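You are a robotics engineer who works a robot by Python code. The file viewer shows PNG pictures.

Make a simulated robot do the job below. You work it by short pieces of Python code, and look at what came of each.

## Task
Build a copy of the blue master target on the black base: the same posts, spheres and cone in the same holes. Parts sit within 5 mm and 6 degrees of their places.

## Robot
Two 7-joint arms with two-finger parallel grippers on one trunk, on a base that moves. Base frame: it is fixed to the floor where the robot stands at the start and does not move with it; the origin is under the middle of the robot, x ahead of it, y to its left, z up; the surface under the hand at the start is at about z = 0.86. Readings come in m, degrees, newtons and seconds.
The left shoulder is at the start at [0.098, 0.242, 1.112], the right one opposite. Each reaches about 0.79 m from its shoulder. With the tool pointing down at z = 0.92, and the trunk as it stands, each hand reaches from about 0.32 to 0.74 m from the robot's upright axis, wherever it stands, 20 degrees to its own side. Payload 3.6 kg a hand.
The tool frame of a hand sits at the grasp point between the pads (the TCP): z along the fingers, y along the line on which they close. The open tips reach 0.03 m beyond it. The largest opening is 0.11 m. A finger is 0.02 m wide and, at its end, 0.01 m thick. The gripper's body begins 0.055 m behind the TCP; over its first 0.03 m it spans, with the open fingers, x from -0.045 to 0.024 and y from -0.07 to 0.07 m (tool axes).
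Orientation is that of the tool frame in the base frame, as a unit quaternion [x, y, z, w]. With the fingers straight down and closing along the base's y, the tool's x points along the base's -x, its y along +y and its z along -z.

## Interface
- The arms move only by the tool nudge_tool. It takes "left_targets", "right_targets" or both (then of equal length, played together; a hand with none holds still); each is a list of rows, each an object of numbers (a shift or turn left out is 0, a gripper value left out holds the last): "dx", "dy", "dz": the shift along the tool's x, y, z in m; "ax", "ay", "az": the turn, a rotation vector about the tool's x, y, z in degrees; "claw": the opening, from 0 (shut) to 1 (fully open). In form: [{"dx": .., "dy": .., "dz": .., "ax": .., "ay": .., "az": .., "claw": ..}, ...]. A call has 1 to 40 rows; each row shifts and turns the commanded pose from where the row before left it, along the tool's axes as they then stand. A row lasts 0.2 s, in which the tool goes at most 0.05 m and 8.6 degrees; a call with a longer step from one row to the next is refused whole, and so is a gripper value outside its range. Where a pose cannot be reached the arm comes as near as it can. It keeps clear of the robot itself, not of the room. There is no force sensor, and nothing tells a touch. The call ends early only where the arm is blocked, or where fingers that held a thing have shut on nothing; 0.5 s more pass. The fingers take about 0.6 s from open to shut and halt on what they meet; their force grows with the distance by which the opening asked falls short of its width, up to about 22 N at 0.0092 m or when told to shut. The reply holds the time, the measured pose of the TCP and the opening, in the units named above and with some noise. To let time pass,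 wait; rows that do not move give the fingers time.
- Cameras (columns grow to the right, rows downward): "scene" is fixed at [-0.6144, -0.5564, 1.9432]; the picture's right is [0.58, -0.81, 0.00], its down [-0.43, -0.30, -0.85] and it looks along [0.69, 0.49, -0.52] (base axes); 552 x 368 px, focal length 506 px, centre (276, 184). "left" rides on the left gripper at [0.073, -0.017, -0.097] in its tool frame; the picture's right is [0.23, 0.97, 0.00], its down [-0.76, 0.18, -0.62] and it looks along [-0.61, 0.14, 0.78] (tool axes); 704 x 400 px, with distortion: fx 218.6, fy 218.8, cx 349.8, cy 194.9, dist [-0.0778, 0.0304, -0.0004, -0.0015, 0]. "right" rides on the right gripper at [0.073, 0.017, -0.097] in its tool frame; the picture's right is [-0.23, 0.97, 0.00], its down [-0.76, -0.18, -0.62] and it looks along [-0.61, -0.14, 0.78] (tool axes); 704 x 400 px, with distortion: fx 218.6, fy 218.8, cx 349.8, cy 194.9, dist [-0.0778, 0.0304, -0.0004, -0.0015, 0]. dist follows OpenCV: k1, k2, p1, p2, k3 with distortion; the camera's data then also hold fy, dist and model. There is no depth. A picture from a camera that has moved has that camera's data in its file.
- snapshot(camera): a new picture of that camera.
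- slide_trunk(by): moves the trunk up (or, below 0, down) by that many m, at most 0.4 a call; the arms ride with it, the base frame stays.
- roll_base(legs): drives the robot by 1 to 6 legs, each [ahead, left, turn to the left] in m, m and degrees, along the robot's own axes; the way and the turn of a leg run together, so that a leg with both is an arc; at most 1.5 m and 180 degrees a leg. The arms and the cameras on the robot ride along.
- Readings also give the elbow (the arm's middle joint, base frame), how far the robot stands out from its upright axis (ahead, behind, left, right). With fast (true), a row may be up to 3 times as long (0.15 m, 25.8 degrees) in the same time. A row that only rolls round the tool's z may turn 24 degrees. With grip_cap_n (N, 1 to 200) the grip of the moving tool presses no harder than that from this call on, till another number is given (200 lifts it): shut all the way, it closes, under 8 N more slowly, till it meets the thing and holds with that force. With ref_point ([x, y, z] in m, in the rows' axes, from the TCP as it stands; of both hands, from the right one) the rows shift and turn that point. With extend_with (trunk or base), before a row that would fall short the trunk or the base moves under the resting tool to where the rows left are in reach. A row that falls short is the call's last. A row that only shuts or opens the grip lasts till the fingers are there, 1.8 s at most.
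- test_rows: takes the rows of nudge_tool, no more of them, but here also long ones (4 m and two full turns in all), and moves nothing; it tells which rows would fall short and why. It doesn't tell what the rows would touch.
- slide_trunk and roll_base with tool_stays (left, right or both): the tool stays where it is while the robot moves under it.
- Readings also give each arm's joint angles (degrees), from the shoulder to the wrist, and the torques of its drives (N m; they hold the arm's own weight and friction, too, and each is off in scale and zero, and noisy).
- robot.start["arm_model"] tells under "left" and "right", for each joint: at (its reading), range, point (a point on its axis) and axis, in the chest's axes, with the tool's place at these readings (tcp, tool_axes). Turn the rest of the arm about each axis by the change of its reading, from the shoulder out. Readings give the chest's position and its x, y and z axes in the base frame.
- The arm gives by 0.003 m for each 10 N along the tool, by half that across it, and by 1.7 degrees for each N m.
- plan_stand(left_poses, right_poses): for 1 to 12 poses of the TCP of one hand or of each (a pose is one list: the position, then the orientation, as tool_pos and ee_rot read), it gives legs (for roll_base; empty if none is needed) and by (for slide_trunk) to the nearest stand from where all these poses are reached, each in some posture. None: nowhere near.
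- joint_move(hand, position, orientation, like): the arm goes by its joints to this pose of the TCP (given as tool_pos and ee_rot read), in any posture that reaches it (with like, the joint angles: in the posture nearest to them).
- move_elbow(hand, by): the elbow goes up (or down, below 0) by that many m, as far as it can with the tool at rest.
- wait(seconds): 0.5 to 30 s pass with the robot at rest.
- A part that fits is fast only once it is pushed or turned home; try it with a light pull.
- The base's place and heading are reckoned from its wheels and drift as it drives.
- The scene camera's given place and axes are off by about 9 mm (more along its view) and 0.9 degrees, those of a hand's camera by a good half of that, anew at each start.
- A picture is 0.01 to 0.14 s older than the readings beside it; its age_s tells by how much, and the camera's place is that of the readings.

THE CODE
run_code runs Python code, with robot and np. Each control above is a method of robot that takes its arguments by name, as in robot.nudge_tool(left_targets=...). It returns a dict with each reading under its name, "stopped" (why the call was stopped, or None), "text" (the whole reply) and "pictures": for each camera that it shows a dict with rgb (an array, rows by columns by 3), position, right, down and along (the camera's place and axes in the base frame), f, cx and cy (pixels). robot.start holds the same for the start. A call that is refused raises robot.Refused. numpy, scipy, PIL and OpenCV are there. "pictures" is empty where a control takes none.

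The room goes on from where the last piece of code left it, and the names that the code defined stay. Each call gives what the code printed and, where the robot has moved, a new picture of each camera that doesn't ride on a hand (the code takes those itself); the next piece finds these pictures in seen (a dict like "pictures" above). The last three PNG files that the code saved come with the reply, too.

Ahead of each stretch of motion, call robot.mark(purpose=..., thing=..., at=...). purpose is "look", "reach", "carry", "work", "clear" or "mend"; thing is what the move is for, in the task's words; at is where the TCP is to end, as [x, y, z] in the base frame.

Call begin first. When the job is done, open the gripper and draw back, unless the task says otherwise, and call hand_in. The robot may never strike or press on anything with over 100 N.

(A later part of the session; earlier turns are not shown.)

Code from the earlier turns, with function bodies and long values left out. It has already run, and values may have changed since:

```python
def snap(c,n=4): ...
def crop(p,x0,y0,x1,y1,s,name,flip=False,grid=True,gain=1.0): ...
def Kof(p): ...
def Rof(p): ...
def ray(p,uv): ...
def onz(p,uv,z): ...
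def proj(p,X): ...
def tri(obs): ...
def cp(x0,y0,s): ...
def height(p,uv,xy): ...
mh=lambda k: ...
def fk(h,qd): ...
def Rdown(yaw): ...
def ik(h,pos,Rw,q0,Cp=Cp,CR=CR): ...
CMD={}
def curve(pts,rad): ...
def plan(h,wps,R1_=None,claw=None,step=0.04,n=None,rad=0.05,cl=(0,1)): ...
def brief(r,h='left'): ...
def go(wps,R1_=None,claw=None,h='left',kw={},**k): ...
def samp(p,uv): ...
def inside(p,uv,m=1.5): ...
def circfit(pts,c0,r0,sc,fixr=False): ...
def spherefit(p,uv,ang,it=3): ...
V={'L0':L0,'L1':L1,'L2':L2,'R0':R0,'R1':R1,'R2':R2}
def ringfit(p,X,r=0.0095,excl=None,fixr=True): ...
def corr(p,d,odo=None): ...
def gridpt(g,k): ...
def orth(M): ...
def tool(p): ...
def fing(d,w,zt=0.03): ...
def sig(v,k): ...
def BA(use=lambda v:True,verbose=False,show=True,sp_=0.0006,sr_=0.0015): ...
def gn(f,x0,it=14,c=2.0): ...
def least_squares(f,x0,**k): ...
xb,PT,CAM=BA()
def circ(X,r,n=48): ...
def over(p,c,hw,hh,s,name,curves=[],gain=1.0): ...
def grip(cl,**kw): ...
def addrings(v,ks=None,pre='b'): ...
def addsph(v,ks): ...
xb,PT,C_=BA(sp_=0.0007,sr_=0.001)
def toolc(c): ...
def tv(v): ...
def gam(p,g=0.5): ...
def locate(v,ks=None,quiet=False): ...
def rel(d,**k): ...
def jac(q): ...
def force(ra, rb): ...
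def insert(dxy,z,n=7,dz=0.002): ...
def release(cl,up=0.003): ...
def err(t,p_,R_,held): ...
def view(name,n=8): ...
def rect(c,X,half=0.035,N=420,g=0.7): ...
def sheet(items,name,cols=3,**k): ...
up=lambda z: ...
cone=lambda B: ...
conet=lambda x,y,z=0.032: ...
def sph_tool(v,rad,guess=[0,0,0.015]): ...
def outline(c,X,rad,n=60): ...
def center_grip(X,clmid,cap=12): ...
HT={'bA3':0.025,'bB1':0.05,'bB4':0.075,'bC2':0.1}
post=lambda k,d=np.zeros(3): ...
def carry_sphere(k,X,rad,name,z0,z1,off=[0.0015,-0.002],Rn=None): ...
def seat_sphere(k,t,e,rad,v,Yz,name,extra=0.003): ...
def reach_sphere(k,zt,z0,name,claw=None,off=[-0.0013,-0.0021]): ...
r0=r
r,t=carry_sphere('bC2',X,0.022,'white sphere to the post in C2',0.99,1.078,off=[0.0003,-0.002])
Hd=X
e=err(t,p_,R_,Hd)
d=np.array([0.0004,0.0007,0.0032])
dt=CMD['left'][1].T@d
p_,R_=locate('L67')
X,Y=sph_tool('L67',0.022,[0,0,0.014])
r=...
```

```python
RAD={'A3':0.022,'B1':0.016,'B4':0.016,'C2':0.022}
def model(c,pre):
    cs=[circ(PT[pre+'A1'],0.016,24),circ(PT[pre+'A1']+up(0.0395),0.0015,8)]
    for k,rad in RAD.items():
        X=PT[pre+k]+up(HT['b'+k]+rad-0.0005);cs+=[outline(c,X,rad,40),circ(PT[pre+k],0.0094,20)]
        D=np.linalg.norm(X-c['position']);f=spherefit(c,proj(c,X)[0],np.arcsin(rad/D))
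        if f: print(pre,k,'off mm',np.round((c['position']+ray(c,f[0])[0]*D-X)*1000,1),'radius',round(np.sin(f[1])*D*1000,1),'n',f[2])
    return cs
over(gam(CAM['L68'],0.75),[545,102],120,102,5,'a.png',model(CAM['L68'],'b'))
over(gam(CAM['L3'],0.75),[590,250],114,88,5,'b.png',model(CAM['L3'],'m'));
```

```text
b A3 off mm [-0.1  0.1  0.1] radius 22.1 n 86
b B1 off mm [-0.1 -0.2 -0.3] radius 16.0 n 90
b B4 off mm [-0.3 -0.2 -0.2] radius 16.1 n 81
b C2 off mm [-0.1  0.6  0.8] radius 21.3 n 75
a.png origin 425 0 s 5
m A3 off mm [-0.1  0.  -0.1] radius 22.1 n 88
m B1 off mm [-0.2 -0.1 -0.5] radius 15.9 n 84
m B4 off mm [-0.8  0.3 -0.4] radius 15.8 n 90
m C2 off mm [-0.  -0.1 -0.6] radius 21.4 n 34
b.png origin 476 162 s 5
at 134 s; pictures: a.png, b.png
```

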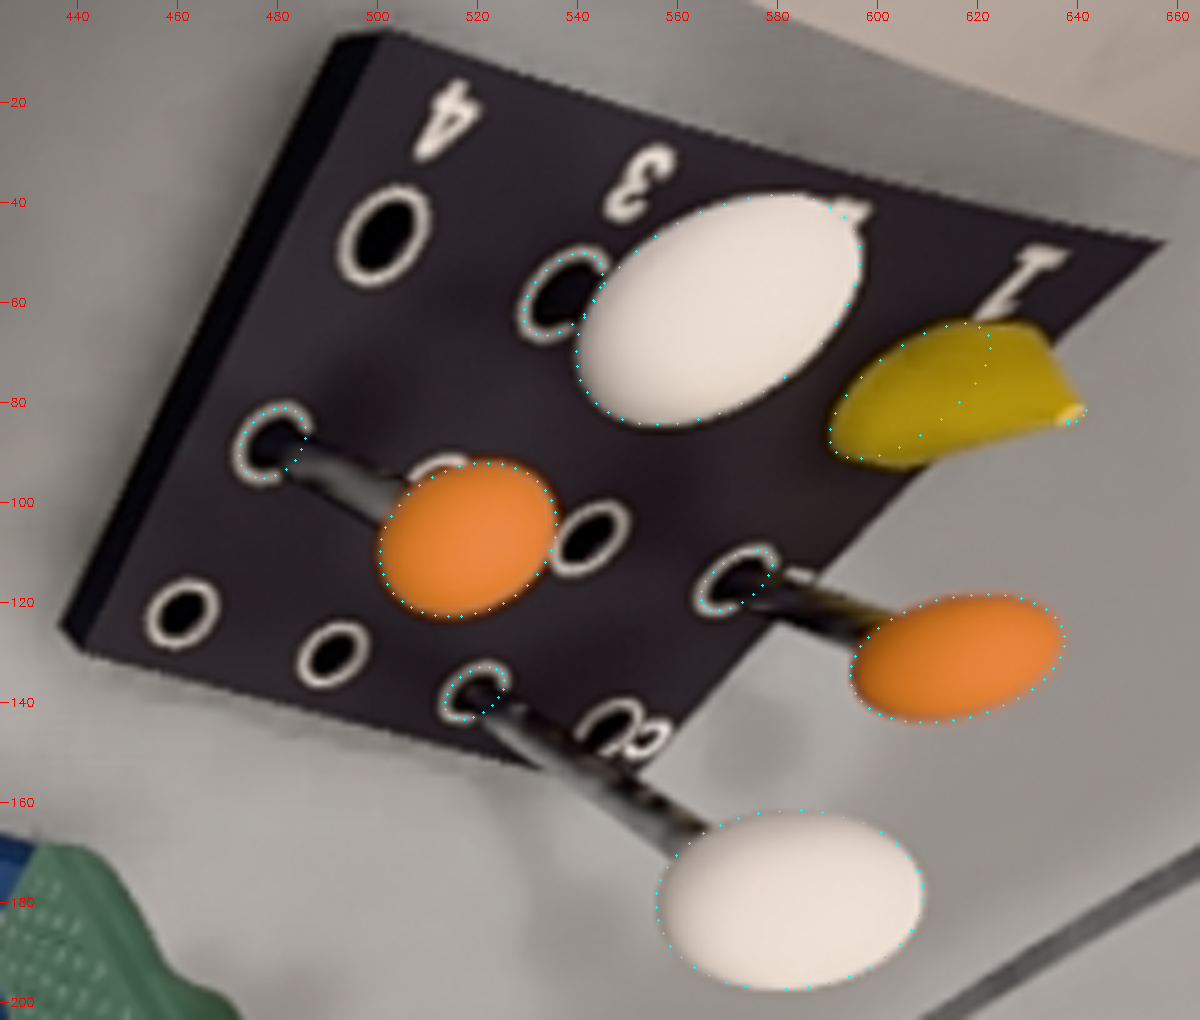

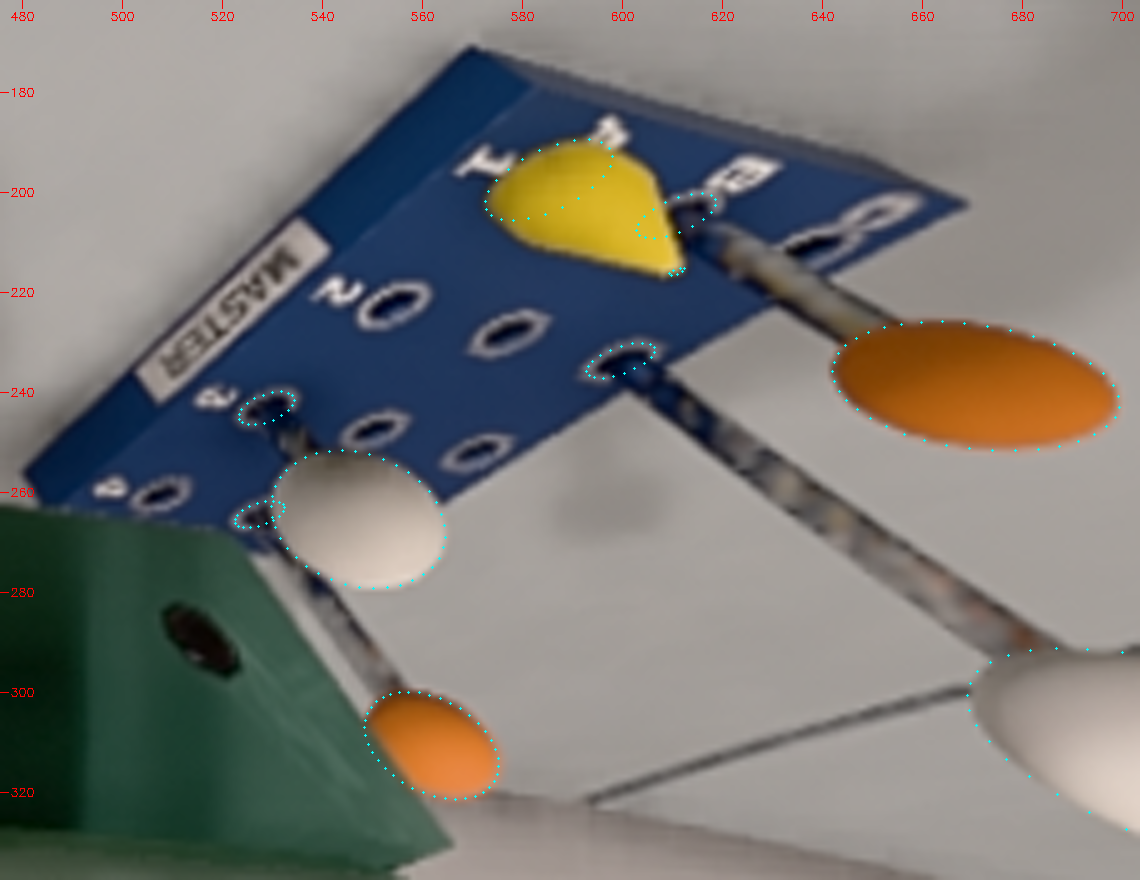

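Request:
hand_in()

```text
Handed in.
```

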